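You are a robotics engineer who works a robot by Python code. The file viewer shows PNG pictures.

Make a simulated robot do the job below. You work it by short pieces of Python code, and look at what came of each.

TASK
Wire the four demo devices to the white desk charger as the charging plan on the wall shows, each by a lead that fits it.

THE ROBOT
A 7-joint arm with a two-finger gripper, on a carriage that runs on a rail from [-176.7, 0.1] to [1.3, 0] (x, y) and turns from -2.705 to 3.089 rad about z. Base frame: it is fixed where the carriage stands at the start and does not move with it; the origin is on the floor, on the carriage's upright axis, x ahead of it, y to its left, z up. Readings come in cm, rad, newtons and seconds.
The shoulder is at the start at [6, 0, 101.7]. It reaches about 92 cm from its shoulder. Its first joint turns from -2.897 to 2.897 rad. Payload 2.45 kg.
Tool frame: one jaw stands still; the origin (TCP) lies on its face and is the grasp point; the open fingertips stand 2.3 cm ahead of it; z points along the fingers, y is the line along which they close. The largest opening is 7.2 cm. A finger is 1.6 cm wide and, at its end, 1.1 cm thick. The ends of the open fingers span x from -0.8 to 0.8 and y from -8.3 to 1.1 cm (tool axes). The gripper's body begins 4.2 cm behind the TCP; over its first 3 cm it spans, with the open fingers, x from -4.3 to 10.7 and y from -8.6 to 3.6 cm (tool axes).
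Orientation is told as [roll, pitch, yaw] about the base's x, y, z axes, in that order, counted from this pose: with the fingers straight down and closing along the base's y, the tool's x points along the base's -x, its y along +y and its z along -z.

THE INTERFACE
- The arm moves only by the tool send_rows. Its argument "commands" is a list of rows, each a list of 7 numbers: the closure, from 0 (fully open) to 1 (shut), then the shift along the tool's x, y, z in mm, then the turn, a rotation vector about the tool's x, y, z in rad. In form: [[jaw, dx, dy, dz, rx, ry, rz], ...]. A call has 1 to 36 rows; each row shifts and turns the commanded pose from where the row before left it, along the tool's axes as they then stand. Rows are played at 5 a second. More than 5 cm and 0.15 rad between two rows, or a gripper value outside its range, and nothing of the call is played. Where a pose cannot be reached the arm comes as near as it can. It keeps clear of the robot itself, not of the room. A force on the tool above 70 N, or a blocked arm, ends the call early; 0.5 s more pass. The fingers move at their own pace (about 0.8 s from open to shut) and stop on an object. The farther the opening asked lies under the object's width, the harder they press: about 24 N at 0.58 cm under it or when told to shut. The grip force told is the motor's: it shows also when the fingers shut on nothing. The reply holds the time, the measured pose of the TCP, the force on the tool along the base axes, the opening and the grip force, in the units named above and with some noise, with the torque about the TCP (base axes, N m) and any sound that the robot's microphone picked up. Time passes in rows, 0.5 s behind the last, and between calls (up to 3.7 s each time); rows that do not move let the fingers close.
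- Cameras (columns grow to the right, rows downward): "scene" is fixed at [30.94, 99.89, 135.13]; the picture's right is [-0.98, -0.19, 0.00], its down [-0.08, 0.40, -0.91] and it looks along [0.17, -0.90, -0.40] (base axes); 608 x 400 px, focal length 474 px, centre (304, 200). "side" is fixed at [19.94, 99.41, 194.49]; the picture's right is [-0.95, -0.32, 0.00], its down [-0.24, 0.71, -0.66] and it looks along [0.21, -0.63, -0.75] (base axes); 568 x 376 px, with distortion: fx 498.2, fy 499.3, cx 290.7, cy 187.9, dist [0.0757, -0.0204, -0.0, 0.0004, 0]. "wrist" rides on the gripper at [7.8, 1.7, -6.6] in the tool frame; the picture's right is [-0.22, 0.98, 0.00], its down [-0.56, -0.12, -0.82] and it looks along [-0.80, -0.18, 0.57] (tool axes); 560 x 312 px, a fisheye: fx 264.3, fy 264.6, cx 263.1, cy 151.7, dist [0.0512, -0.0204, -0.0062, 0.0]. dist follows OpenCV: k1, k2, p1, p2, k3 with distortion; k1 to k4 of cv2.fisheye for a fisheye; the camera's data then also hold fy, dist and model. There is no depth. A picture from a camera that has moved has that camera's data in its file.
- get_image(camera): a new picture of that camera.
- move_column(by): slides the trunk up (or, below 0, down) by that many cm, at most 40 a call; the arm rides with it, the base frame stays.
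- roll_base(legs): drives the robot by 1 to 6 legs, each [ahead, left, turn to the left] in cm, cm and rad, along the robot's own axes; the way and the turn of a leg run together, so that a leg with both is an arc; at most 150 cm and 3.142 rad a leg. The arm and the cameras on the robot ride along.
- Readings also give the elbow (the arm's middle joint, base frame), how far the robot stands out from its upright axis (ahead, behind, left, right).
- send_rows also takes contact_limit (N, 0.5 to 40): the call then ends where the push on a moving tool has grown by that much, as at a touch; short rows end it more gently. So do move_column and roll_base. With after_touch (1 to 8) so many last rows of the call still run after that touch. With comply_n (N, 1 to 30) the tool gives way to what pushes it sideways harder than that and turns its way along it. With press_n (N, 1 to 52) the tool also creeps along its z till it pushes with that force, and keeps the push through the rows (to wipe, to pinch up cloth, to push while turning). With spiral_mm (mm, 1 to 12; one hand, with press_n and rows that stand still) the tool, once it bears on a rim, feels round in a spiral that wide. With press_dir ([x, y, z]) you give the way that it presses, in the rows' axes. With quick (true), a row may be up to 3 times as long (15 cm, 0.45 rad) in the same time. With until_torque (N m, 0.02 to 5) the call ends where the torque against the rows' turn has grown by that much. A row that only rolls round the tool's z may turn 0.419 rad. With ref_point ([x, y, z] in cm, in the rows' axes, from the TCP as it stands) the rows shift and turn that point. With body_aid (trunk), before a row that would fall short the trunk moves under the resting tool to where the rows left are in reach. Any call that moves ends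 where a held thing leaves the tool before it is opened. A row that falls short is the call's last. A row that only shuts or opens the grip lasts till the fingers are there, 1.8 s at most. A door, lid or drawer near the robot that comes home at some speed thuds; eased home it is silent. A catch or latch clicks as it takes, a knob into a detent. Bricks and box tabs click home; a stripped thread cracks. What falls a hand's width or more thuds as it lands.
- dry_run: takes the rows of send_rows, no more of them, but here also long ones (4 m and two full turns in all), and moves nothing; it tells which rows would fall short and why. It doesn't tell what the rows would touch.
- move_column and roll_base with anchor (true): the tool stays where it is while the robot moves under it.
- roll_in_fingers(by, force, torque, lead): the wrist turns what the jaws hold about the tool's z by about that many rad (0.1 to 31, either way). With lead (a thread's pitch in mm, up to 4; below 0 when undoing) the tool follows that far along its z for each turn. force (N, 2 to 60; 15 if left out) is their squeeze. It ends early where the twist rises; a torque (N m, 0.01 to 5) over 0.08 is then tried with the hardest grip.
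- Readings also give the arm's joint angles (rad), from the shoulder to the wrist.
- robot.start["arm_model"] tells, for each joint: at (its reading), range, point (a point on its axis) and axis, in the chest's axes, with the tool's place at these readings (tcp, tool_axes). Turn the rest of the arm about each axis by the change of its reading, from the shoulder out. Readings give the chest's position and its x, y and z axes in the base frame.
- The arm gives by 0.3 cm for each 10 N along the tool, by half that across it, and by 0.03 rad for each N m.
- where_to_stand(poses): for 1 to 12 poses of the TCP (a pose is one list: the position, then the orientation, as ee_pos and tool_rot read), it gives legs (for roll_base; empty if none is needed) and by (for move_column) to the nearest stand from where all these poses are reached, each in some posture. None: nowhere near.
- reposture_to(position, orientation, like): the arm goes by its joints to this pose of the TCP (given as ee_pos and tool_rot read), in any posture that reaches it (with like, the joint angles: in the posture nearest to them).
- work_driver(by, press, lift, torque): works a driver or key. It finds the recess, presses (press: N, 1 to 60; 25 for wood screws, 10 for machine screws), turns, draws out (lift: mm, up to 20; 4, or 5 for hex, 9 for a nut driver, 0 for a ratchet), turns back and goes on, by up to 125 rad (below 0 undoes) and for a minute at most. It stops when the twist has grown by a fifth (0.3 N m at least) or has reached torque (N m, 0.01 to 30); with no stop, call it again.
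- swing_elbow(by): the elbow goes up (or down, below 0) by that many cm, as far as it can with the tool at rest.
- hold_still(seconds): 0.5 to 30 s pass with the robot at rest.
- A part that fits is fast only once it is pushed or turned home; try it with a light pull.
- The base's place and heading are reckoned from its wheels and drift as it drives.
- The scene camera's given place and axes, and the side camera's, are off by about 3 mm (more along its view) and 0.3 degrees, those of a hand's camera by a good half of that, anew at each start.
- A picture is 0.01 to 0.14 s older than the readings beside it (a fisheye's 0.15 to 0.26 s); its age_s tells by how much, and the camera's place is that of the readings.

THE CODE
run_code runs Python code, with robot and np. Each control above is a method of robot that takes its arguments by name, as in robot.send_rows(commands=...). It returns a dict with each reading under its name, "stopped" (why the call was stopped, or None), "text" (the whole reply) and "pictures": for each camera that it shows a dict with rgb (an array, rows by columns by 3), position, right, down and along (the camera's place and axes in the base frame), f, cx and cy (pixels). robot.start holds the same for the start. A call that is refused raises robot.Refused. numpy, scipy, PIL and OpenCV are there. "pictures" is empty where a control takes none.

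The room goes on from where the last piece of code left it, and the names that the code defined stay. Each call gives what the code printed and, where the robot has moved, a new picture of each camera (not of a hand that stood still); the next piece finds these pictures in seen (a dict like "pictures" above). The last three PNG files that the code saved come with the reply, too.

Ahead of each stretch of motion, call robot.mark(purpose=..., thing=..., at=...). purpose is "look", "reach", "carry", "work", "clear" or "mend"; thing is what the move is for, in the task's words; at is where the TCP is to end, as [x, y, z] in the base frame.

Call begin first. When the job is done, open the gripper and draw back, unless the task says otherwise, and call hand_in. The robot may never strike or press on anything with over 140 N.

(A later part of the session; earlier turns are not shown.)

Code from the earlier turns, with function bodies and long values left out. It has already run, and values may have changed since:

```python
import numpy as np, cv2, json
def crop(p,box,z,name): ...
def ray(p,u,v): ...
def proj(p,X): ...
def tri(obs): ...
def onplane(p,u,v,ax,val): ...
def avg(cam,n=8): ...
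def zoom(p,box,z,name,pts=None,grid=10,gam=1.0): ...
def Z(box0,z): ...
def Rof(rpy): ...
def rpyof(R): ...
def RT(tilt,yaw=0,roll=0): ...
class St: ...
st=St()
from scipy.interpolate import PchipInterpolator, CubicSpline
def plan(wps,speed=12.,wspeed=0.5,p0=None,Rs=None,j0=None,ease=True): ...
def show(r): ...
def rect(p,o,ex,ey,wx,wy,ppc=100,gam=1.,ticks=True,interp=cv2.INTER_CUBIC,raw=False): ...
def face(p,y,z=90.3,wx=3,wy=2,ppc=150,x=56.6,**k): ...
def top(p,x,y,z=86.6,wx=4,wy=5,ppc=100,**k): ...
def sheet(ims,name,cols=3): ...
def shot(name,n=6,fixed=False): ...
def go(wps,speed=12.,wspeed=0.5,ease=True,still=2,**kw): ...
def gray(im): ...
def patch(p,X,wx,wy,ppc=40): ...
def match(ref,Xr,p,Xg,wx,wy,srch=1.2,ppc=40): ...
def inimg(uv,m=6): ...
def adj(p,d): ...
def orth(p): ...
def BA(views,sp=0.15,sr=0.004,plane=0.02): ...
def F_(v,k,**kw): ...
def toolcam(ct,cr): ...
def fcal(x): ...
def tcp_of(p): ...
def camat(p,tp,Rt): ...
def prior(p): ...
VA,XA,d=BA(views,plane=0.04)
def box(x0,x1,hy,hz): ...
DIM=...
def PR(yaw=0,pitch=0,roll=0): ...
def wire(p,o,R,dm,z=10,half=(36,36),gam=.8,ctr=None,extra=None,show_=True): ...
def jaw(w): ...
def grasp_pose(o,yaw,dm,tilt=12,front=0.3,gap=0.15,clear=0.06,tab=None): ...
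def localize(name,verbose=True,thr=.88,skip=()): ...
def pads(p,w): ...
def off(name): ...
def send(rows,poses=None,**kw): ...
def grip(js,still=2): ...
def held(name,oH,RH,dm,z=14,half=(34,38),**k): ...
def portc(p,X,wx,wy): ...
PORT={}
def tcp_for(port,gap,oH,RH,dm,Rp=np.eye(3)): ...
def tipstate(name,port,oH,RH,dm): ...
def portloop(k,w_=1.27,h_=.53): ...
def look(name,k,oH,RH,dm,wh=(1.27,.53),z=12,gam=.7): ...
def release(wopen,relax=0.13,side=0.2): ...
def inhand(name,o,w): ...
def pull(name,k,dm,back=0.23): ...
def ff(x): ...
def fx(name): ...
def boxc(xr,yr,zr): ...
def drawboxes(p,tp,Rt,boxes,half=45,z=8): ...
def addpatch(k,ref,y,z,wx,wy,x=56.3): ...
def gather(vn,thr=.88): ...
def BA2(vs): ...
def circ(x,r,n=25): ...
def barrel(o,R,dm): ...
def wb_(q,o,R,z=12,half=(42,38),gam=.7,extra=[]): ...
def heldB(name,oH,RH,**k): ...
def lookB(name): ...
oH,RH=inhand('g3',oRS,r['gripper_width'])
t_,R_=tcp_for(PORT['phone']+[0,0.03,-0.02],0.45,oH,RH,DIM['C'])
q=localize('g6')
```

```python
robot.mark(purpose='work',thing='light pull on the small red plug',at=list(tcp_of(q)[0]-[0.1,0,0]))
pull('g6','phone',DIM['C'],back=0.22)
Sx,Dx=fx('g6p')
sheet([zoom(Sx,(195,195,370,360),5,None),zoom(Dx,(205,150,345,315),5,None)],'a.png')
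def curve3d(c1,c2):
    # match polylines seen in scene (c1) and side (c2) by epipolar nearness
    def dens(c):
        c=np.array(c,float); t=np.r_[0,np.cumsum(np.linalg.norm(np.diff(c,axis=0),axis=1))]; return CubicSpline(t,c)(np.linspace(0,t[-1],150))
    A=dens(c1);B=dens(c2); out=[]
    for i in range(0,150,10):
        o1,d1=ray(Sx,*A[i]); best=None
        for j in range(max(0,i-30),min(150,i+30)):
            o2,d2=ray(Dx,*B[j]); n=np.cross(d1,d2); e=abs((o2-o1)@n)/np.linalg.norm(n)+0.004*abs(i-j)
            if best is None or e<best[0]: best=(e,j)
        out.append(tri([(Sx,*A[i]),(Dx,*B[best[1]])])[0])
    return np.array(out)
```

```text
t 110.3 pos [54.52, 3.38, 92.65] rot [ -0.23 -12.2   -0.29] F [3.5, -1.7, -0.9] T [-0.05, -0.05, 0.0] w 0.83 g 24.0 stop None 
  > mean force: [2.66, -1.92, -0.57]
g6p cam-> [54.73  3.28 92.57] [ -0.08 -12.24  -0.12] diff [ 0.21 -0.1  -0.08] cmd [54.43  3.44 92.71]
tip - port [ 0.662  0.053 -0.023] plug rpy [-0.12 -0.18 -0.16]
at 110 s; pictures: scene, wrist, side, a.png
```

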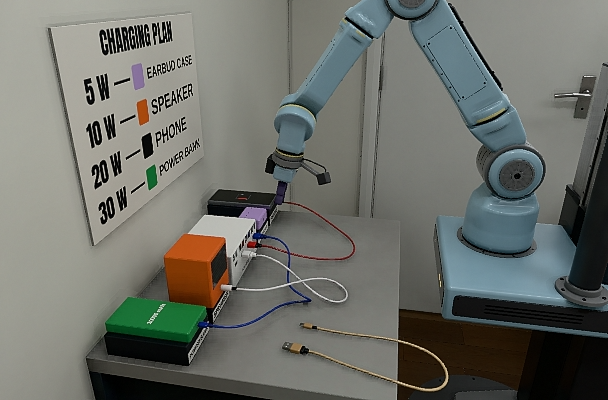

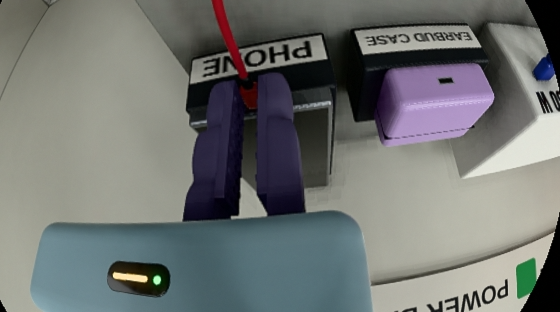

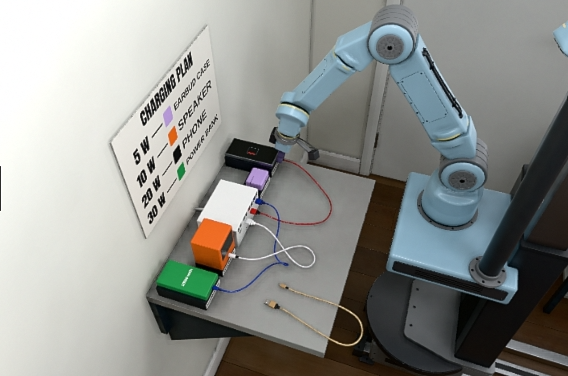

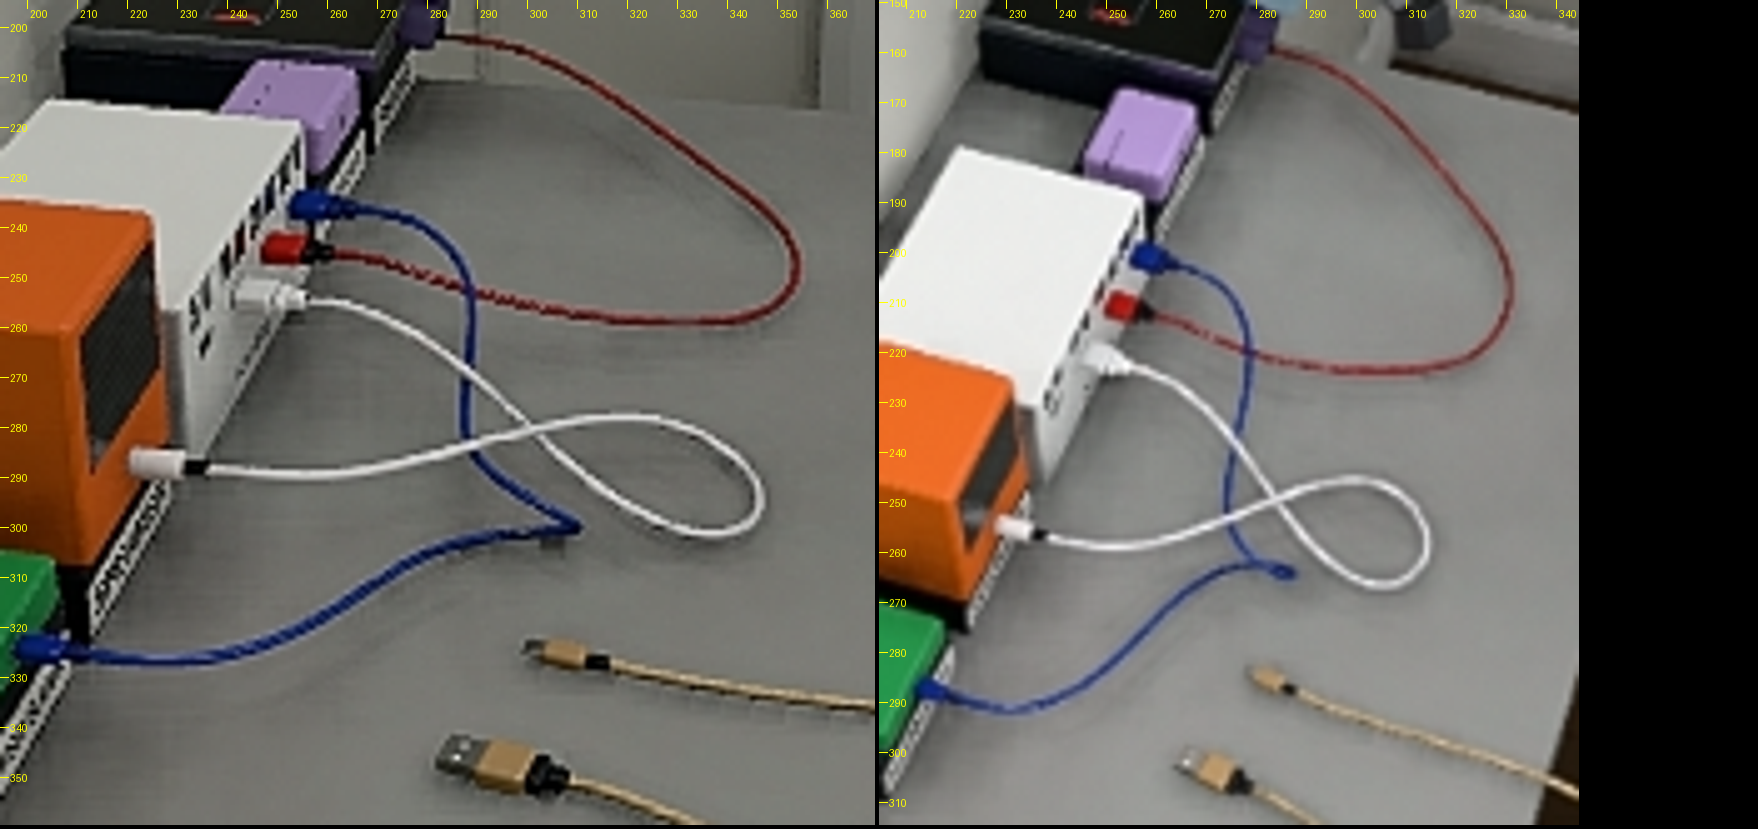

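```python
z1=Z((195,195),5); z2=lambda x,y:Z((205,150),5)(x-879,y)
wS=[(308,298),(380,312),(470,372),(532,425),(620,500),(710,534),(761,495),(720,443),(630,415),(532,428),(430,457),(310,474),(208,467)]
wD=[(1128,367),(1180,388),(1235,440),(1280,497),(1325,558),(1385,587),(1428,540),(1405,495),(1355,479),(1280,497),(1205,526),(1115,547),(1046,536)]
print(curve3d([z1(*a) for a in wS],[z2(*a) for a in wD]).round(1))
bS=[(355,208),(430,228),(470,290),(466,370),(470,440),(520,490),(578,527),(500,535),(420,552),(340,600),(250,645),(170,662),(85,654)]
bD=[(1178,263),(1228,290),(1249,350),(1240,430),(1227,505),(1245,555),(1294,574),(1250,566),(1195,580),(1140,630),(1075,690),(1010,710),(948,695)]
print(curve3d([z1(*a) for a in bS],[z2(*a) for a in bD]).round(1))
DIM['M'].update(L=.62,hw=.345,ht=.095,BL=1.4,bw=.46,bt=.24)
oGS=np.array([42.08,39.95,86.28]); yGS=-6
sheet([wire(VA[v],oGS,PR(yGS),DIM['M'],z=10,half=(30,26)) for v in['d1','d2']]+[wire(Sx,oGS,PR(yGS),DIM['M'],z=15,half=(20,17))],'b.png',3)
```

```text
[[53.4 27.5 90.8]
 [50.5 27.8 90.6]
 [47.9 28.8 89.9]
 [45.4 30.1 89. ]
 [43.1 31.7 88.3]
 [40.7 33.3 87.6]
 [38.3 33.7 86.8]
 [36.2 30.6 86.3]
 [38.  27.8 86.7]
 [40.5 28.3 87.8]
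 [42.9 30.3 88.7]
 [45.  33.  89.4]
 [47.  35.2 89.7]
 [49.1 37.1 90.3]
 [51.3 38.3 90.6]]
[[53.7 19.8 90.4]
 [50.9 20.4 90.5]
 [48.6 22.8 89.9]
 [47.9 24.6 88.3]
 [48.  25.7 86. ]
 [45.3 34.6 89.7]
 [43.2 35.6 88.9]
 [42.1 34.3 86.9]
 [44.8 33.4 85.6]
 [46.5 36.1 87. ]
 [47.5 39.4 88.1]
 [48.2 43.3 89.6]
 [49.2 45.9 90.3]
 [50.6 47.3 90.5]
 [52.4 48.  90.6]]
at 110 s; pictures: b.png
```

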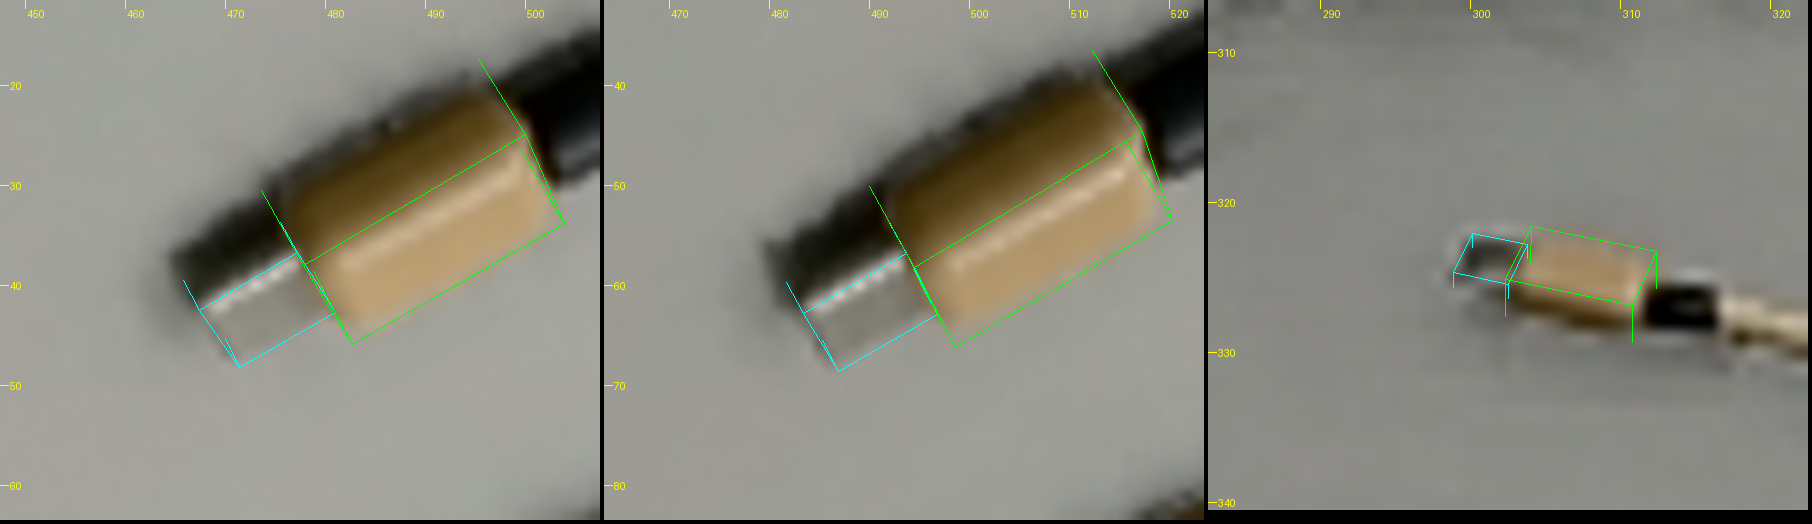

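```python
robot.mark(purpose='clear',thing='small plug of the red lead',at=list(st.p+[-0.7,0.2,1.8]))
r=release(1.6,relax=0.08)
DIM['M'].update(bt=.225); oGS=np.array([42.08,39.92,86.25])
g,Rg=grasp_pose(oGS,yGS,DIM['M'],tilt=12,front=0.22,gap=0.25,clear=0.01); print(g)
robot.mark(purpose='reach',thing='small plug of the gold lead',at=list(g))
r=go([(st.p+[-0.7,0.1,1.9],None),(np.array([51,10,95.6]),RT(12,-1)),(np.array([43,35,95.3]),RT(12,-5)),(g+[0,-0.4,4.2],Rg),(g+[-0.1,0,1.2],Rg,jaw(1.9))],speed=13)
shot('h1',fixed=True); q=localize('h1')
sheet([wire(q,oGS,PR(yGS),DIM['M'],z=14,half=(36,34),extra=pads(q,q['w']))],'a.png')
```

```text
t 111.8 pos [54.48, 3.71, 92.64] rot [ -0.23 -12.2   -0.29] F [0.6, -0.3, -0.5] T [0.01, -0.03, 0.01] w 1.63 g 0.1 stop None 
[40.68161175 40.78088741 88.45106883]
t 117.4 pos [40.64, 40.82, 89.58] rot [ -0.23 -12.03  -5.96] F [0.9, 0.2, 0.2] T [0.01, 0.02, 0.0] w 1.94 g 0.1 stop None 
  > mean force: [-0.02, 0.1, 0.38]
h1 cam-> [40.72 40.62 89.65] [ -0.2  -12.15  -5.88] diff [ 0.08 -0.2   0.07] cmd [40.58 40.78 89.65]
loc h1 ['SP', 'PO', 'WE', 'pbL', 'lbR'] rms px 0.14 sd [0.074 0.05  0.057]
   tcp [40.69 40.71 89.5 ] [ -0.19 -12.11  -5.91] -cmd [ 0.11 -0.07 -0.15] -ee [ 0.05 -0.11 -0.08]
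at 117 s; pictures: scene, wrist, side, a.png
```

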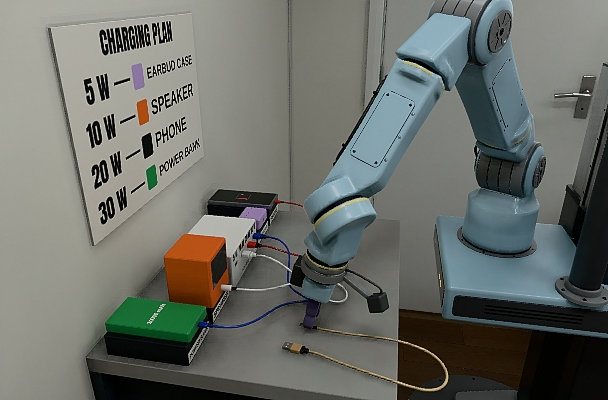

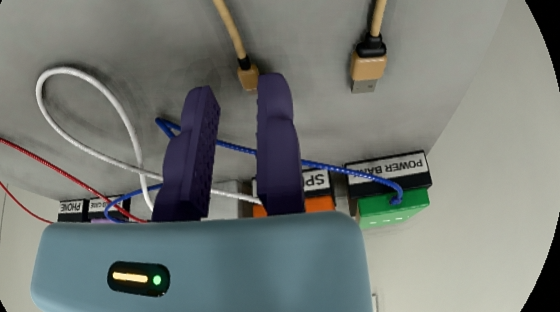

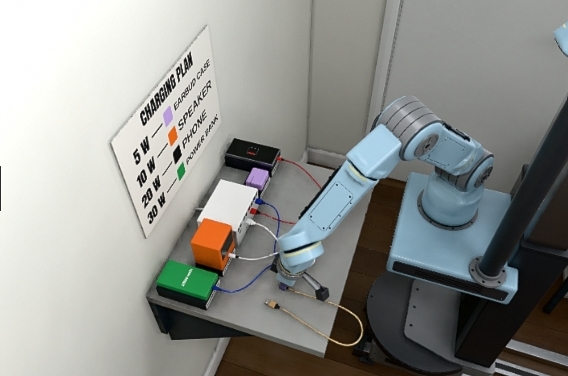

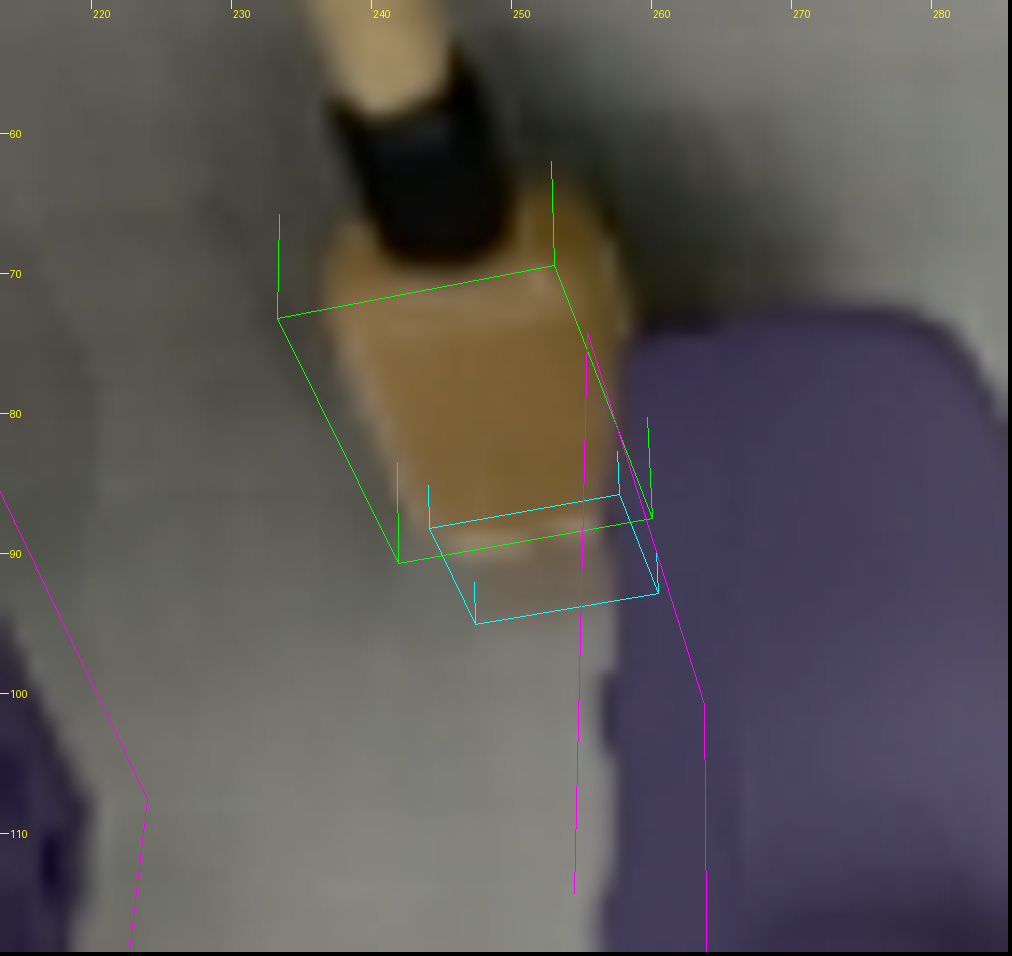

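```python
zt=86.25+.225
a_=onplane(q,246.3,71.2,2,zt); b_=onplane(q,251.8,89.4,2,zt); print(a_,b_,np.linalg.norm(b_-a_))
yGS=float(np.degrees(np.arctan2(*(b_-a_)[[1,0]]))); oGS=(a_+b_)/2+PR(yGS)@[.7,0,-.225]; print(oGS,yGS)
sheet([wire(q,oGS,PR(yGS),DIM['M'],z=14,half=(24,30))],'b.png')
g,Rg=grasp_pose(oGS,yGS,DIM['M'],tilt=12,front=0.22,gap=0.24,clear=0.01)
o_=off('h1')*[0.7,0.7,0.5]
r=go([(g-o_+[0,0,0.7],Rg),(g-o_,Rg)],speed=1.6,wspeed=.3,contact_limit=4,still=2)
shot('h2'); q=localize('h2'); print('want',g)
sheet([wire(q,oGS,PR(yGS),DIM['M'],z=14,half=(36,34),extra=pads(q,q['w']))],'a.png')
```

```text
[40.73144137 40.20083839 86.475     ] [42.11594022 39.94921922 86.475     ] 1.4071777606775657
[42.11240918 39.94986096 86.25      ] -10.300523961289326
t 119.0 pos [40.79, 40.91, 88.46] rot [ -0.17 -12.09 -10.43] F [0.9, -0.6, -0.3] T [0.01, -0.01, 0.0] w 1.94 g 0.1 stop None 
  > mean force: [0.13, -0.13, -0.27]
h2 cam-> [40.88 40.8  88.44] [ -0.25 -12.07 -10.41] diff [ 0.09 -0.11 -0.02] cmd [40.71 40.95 88.53]
loc h2 ['PO', 'WE', 'pbL', 'lbR', 'lbL'] rms px 0.51 sd [0.088 0.05  0.051]
   tcp [40.81 40.9  88.45] [ -0.23 -12.06 -10.42] -cmd [ 0.1  -0.05 -0.08] -ee [ 0.02 -0.01 -0.01]
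want [40.78072614 40.90334778 88.45106883]
at 119 s; pictures: scene, wrist, side, b.png, a.png
```

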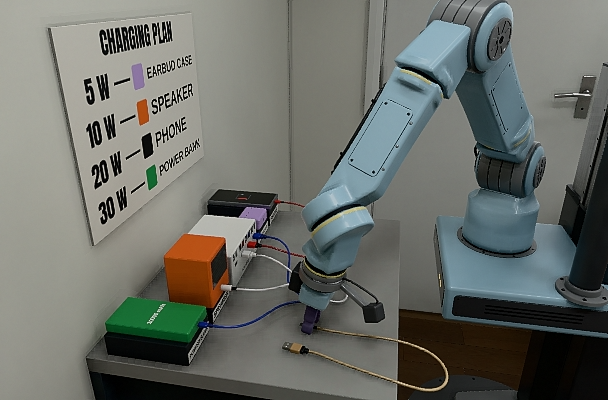

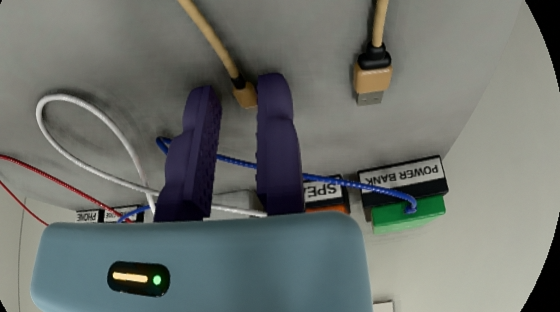

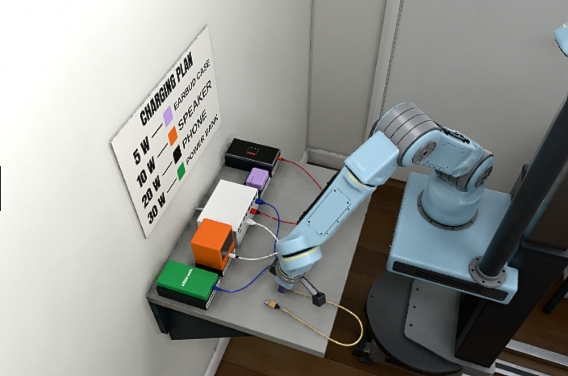

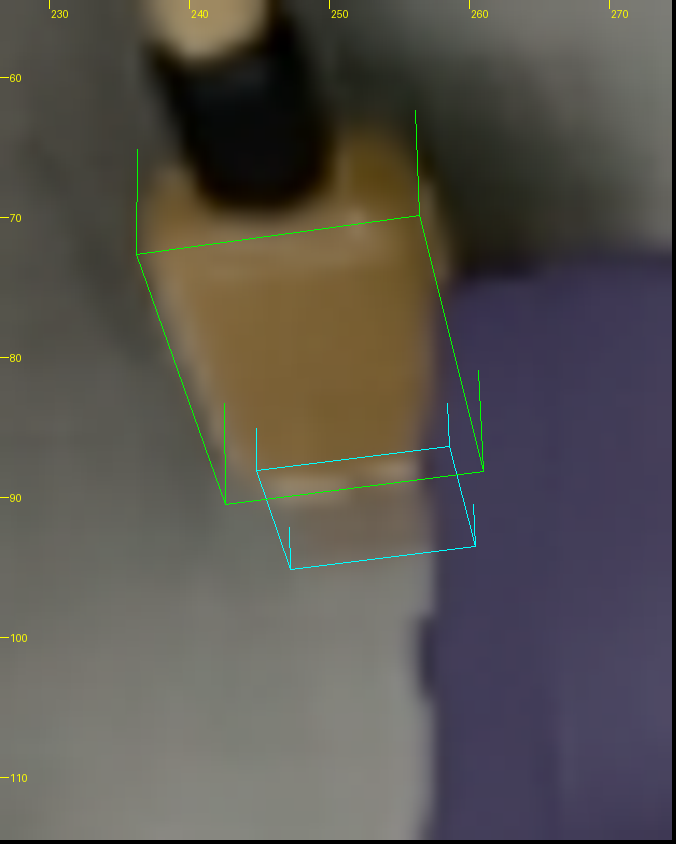

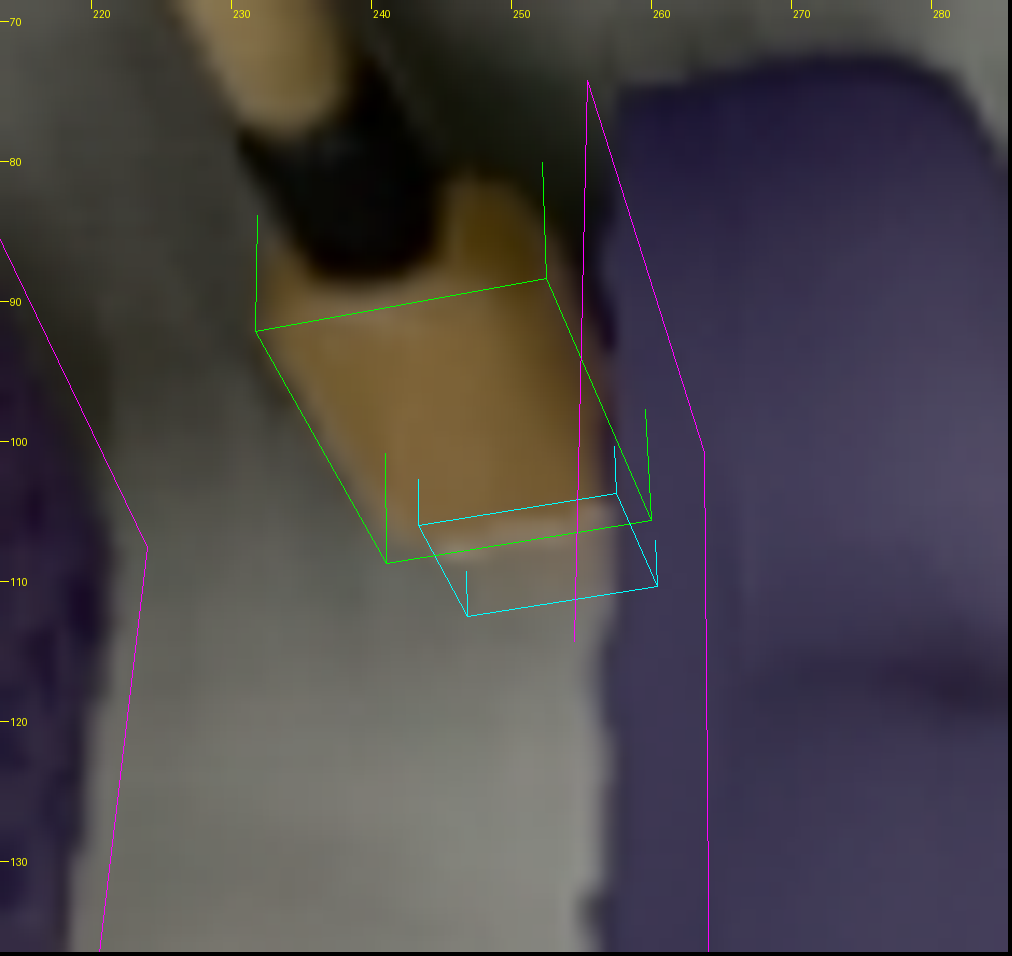

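```python
r=grip([jaw(1.05),1.0],still=1)
shot('h3'); q=localize('h3')
oH,RH=inhand('h3',oGS,r['gripper_width']); print(oH)
sheet([held('h3',oH,RH,DIM['M'],z=16,half=(22,30)),held('h3',oH,RH,DIM['M'],z=16,half=(22,30),show_=False,gam=.6)],'a.png')
t_,R_=tcp_for(PORT['ear']+[0,0.035,-0.02],0.5,oH,RH,DIM['M']); print(t_,np.degrees(rpyof(R_)))
if 0.75<r['gripper_width']<1.0:
    robot.mark(purpose='carry',thing='small plug of the gold lead to the earbud case',at=list(t_))
    r=go([(st.p+[0,-0.3,3.0],None),(np.array([42.5,35,95.6]),RT(12,-12)),(np.array([46.5,24,96.3]),RT(12,-12))],speed=9,still=0)
```

```text
t 120.2 pos [40.79, 40.91, 88.46] rot [ -0.17 -12.09 -10.43] F [0.7, 0.6, 0.0] T [-0.01, 0.02, 0.02] w 0.83 g 23.5 stop None 
  > mean force: [0.09, -0.19, -0.02]
h3 cam-> [40.88 40.8  88.45] [ -0.24 -12.07 -10.41] diff [ 0.09 -0.11 -0.01] cmd [40.71 40.95 88.53]
loc h3 ['PO', 'WE', 'pbL', 'lbR'] rms px 0.24 sd [0.091 0.049 0.05 ]
   tcp [40.83 40.9  88.47] [ -0.21 -12.06 -10.43] -cmd [ 0.12 -0.05 -0.05] -ee [ 0.04 -0.01  0.01]
[-0.93812609 -0.415       2.47534395]
[53.65798187 12.89746743 92.66974583] [-2.09888286e-01 -1.20639933e+01  6.54746999e-15]
t 123.8 pos [46.61, 24.0, 96.48] rot [  0.   -12.15 -12.03] F [0.4, -0.2, 0.7] T [0.03, -0.03, -0.01] w 0.83 g 24.5 stop None
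at 124 s; pictures: scene, wrist, side, a.png
```

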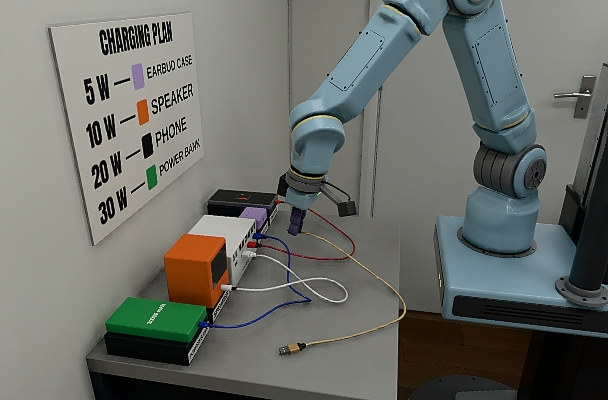

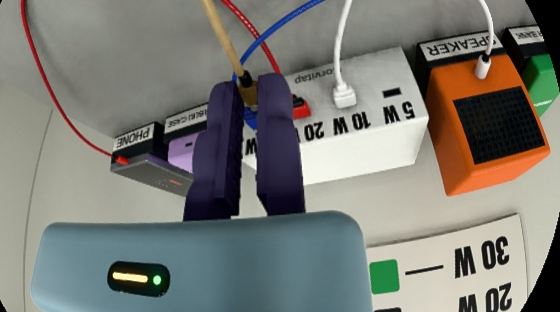

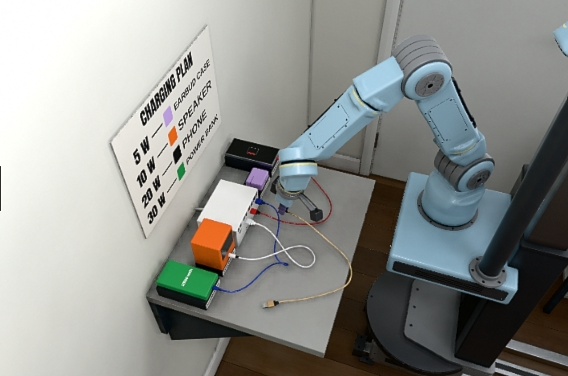

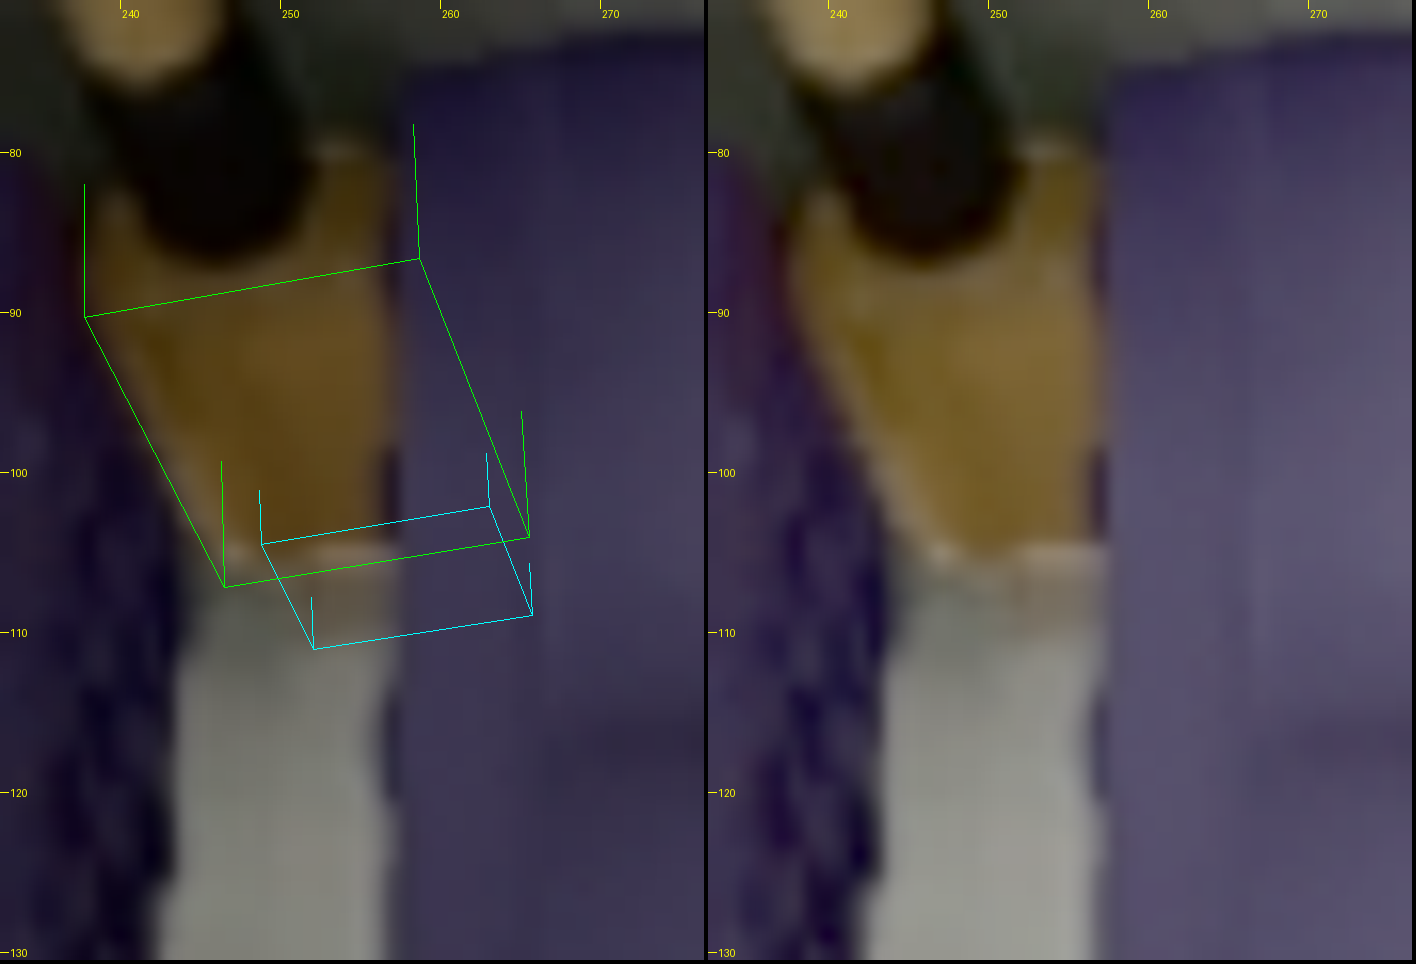

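```python
r=go([(np.array([50.3,15.5,95.3]),RT(12,-6)),(t_+[-1.0,0.1,0.2],R_),(t_,R_)],speed=7)
shot('h4',fixed=True); q=localize('h4'); e=look('h4','ear',oH,RH,DIM['M'],wh=(.8,.28),gam=.55)
```

```text
t 127.2 pos [53.59, 12.74, 92.74] rot [  0.   -11.97  -0.29] F [0.3, 0.1, -0.4] T [0.0, -0.03, -0.04] w 0.83 g 23.7 stop None 
  > mean force: [0.56, -0.16, -0.15]
h4 cam-> [53.73 12.81 92.6 ] [ -0.08 -11.9   -0.14] diff [ 0.14  0.07 -0.14] cmd [53.66 12.9  92.67]
loc h4 ['PH', 'ON', 'EA', '30', '30W', '20', '10', 'ap', 'E', 'P'] rms px 0.07 sd [0.02  0.027 0.023]
   tcp [53.65 12.88 92.65] [ -0.05 -11.88  -0.16] -cmd [-0.   -0.02 -0.02] -ee [ 0.06  0.14 -0.09]
tip - port [-0.511  0.021 -0.048] plug rpy [ 0.16  0.19 -0.12]
at 127 s; pictures: scene, wrist, side, a.png
```

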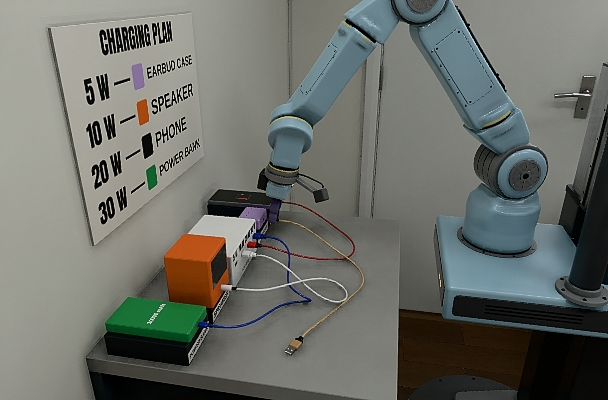

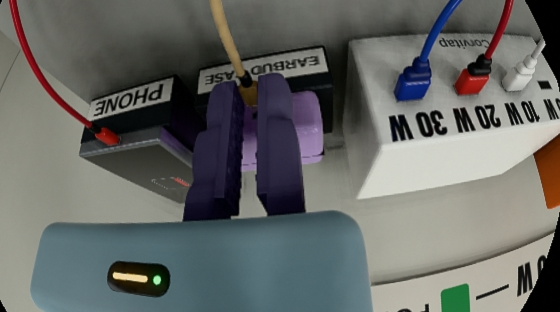

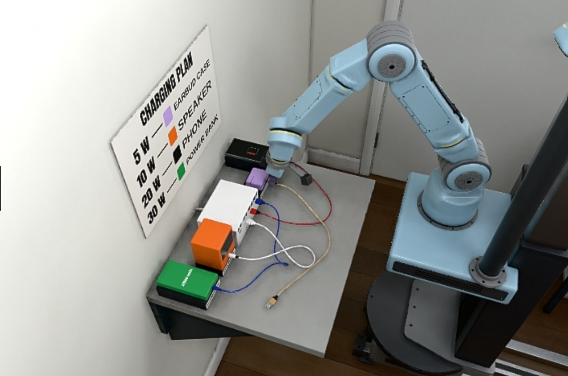

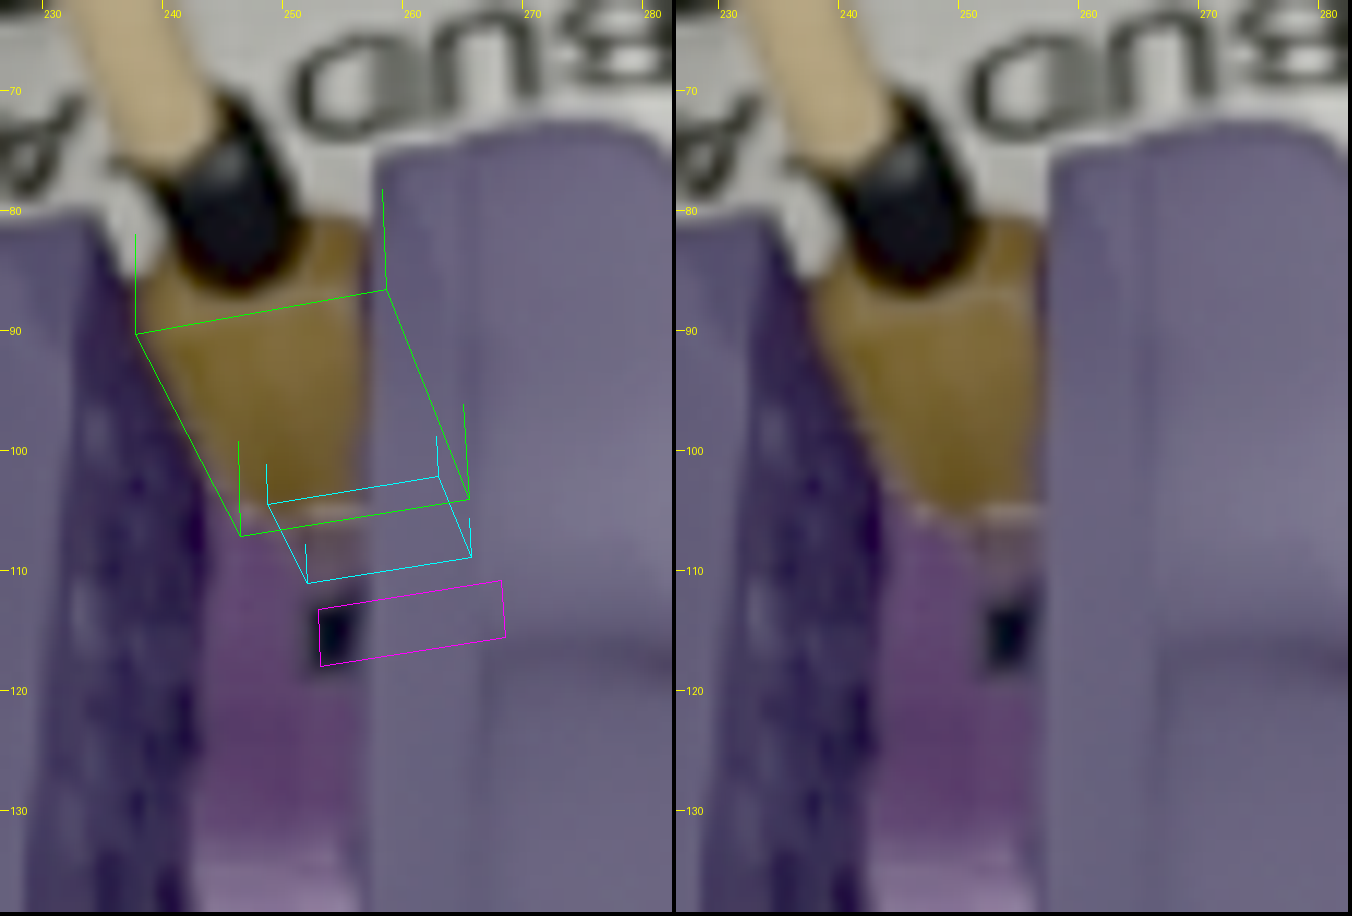

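```python
robot.mark(purpose='work',thing='press the small gold plug into the earbud case',at=list(st.p+[1.15,0,0]))
r=go([(st.p+[0.36,0.025,0.02],None)],speed=0.7,ease=False,contact_limit=4)
shot('h5'); q=localize('h5'); e=look('h5','ear',oH,RH,DIM['M'],wh=(.8,.28),gam=.5)
```

```text
t 128.4 pos [53.92, 12.85, 92.76] rot [  0.   -11.97  -0.29] F [0.2, 0.4, -0.3] T [0.02, 0.01, -0.01] w 0.83 g 24.5 stop None 
  > mean force: [-0.39, 0.01, -0.43]
h5 cam-> [54.08 12.71 92.72] [  0.09 -11.95  -0.17] diff [ 0.16 -0.14 -0.04] cmd [54.02 12.92 92.69]
loc h5 ['PH', 'ON', 'EA', 'SE', '30', '30W', '20', '10', 'ap', 'E', 'P'] rms px 0.07 sd [0.02  0.026 0.022]
   tcp [54.04 12.89 92.67] [-1.000e-02 -1.194e+01 -1.400e-01] -cmd [ 0.03 -0.03 -0.02] -ee [ 0.12  0.04 -0.09]
tip - port [-0.12   0.032 -0.028] plug rpy [ 0.19  0.12 -0.1 ]
at 128 s; pictures: scene, wrist, side, a.png
```

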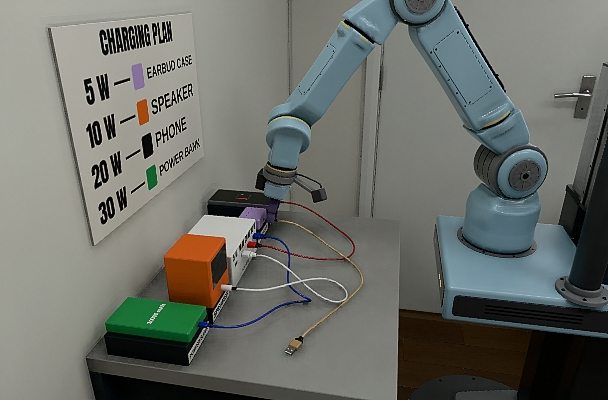

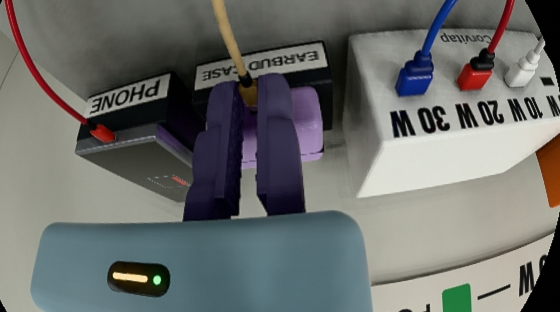

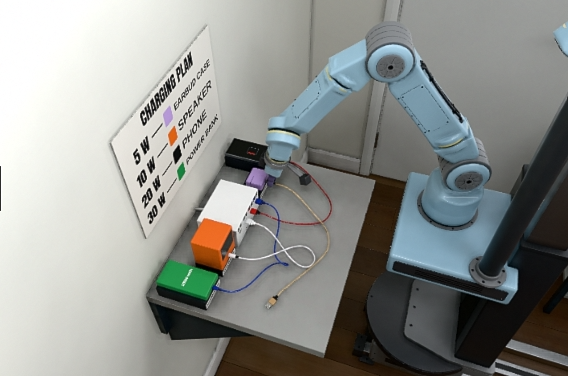

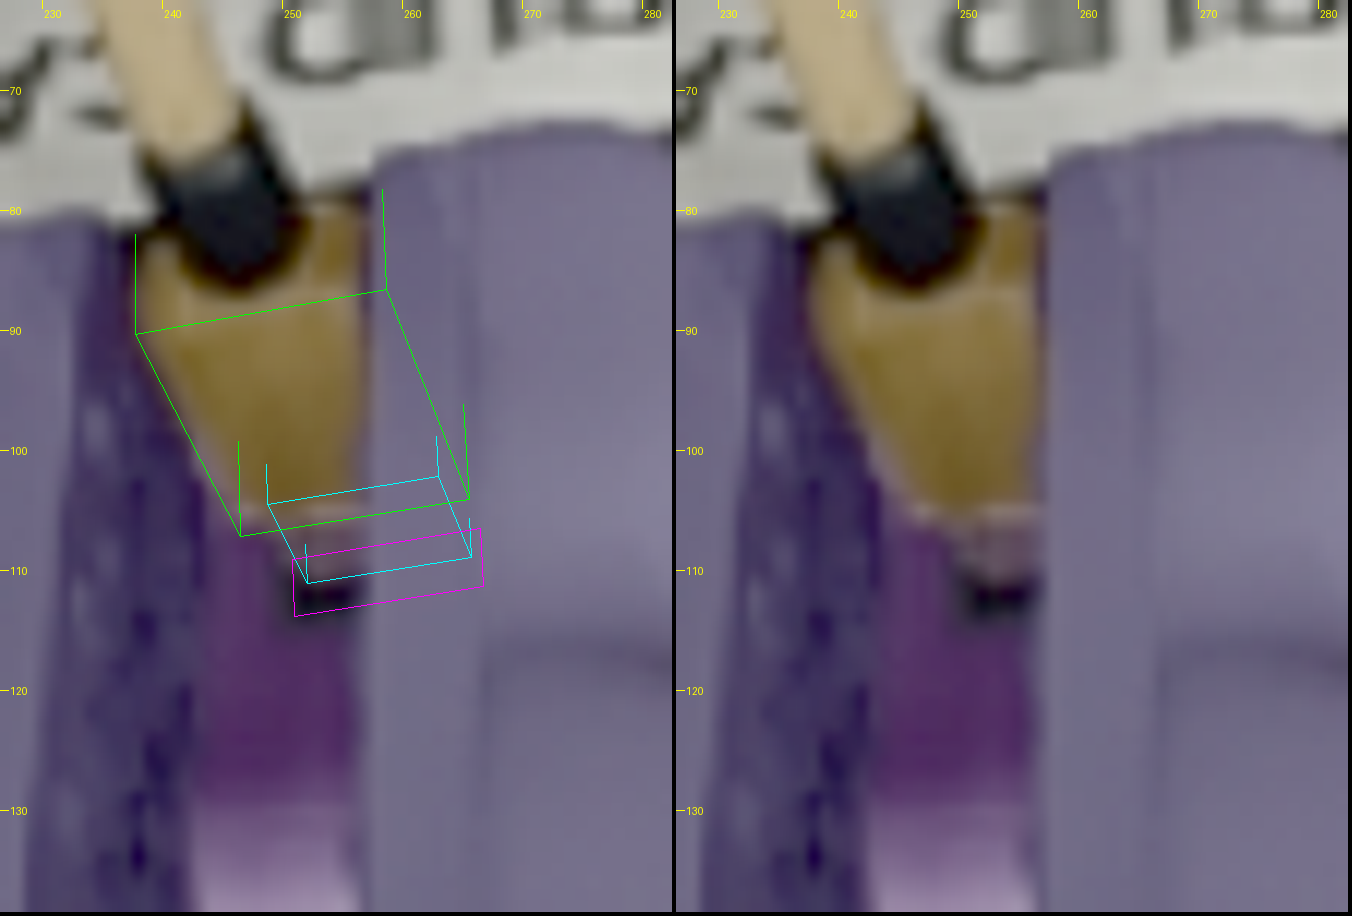

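```python
r=go([(st.p+[0.15,0.0,0.01],None),(st.p+[1.15,0.0,0.01],None)],speed=0.6,ease=False,contact_limit=13)
shot('h6',n=4); q=localize('h6'); e=look('h6','ear',oH,RH,DIM['M'],wh=(.8,.28),gam=.5)
```

```text
t 131.0 pos [54.91, 12.87, 92.73] rot [  0.   -11.29  -0.29] F [-9.6, 0.5, -2.5] T [0.01, 0.26, -0.01] w 0.83 g 24.2 stop None 
  > mean force: [-10.34, -0.23, -1.83]
  > heard: snap
h6 cam-> [54.95 12.79 92.6 ] [ -0.1  -11.11  -0.37] diff [ 0.04 -0.08 -0.13] cmd [55.17 12.92 92.7 ]
loc h6 ['PH', 'ON', 'EA', 'UD', 'SE', '30', '30W', '20', 'ap', 'E', 'P'] rms px 0.06 sd [0.021 0.024 0.02 ]
   tcp [54.86 12.89 92.69] [ -0.1  -11.11  -0.33] -cmd [-0.31 -0.04 -0.01] -ee [-0.05  0.02 -0.04]
tip - port [ 0.662  0.017 -0.037] plug rpy [ 0.11  0.96 -0.31]
at 131 s; pictures: scene, wrist, side, a.png
```

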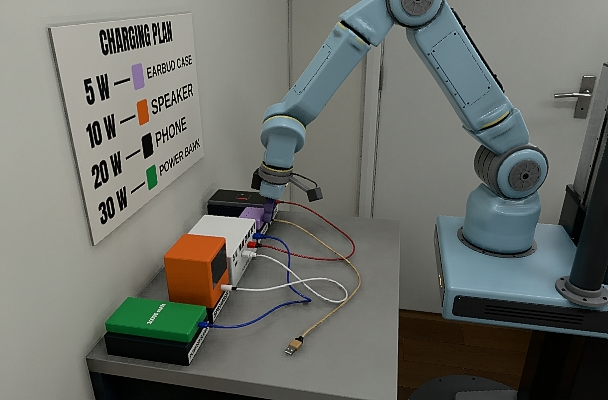

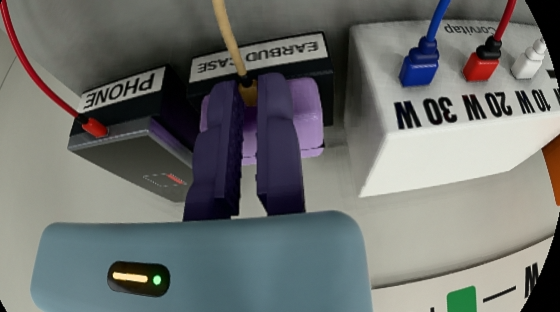

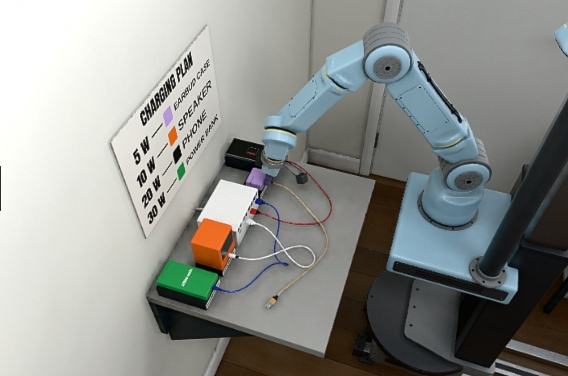

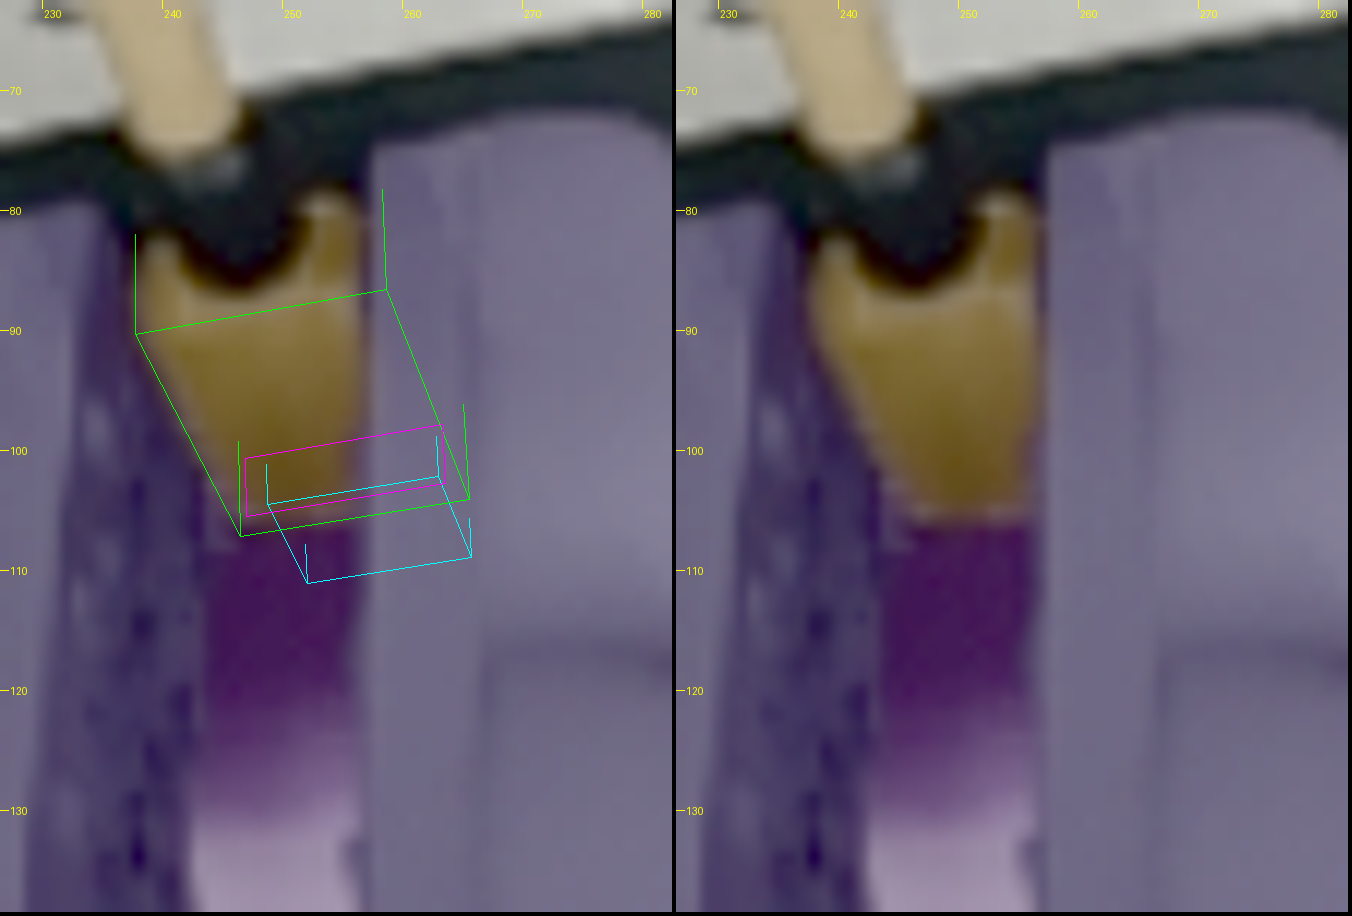

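```python
robot.mark(purpose='work',thing='light pull on the small gold plug',at=list(tcp_of(q)[0]-[0.1,0,0]))
pull('h6','ear',DIM['M'],back=0.21)
Sx,Dx=fx('h6p')
sheet([top(p,41,44,z=86.5,wx=8,wy=8,ppc=80) for p in(Sx,Dx)],'a.png')
sheet([zoom(Sx,(270,250,380,370),7,None),zoom(Dx,(245,210,350,325),7,None)],'b.png')
```

```text
t 131.9 pos [54.88, 12.86, 92.71] rot [  0.06 -12.03  -0.17] F [1.2, -0.1, -3.4] T [0.02, 0.03, 0.0] w 0.83 g 24.0 stop None 
  > mean force: [2.1, 0.22, -3.29]
h6p cam-> [54.89 12.77 92.67] [ -0.03 -11.88  -0.16] diff [ 0.01 -0.09 -0.04] cmd [54.65 12.92 92.73]
tip - port [ 0.659  0.016 -0.03 ] plug rpy [ 0.19  0.19 -0.11]
at 132 s; pictures: scene, wrist, side, a.png, b.png
```

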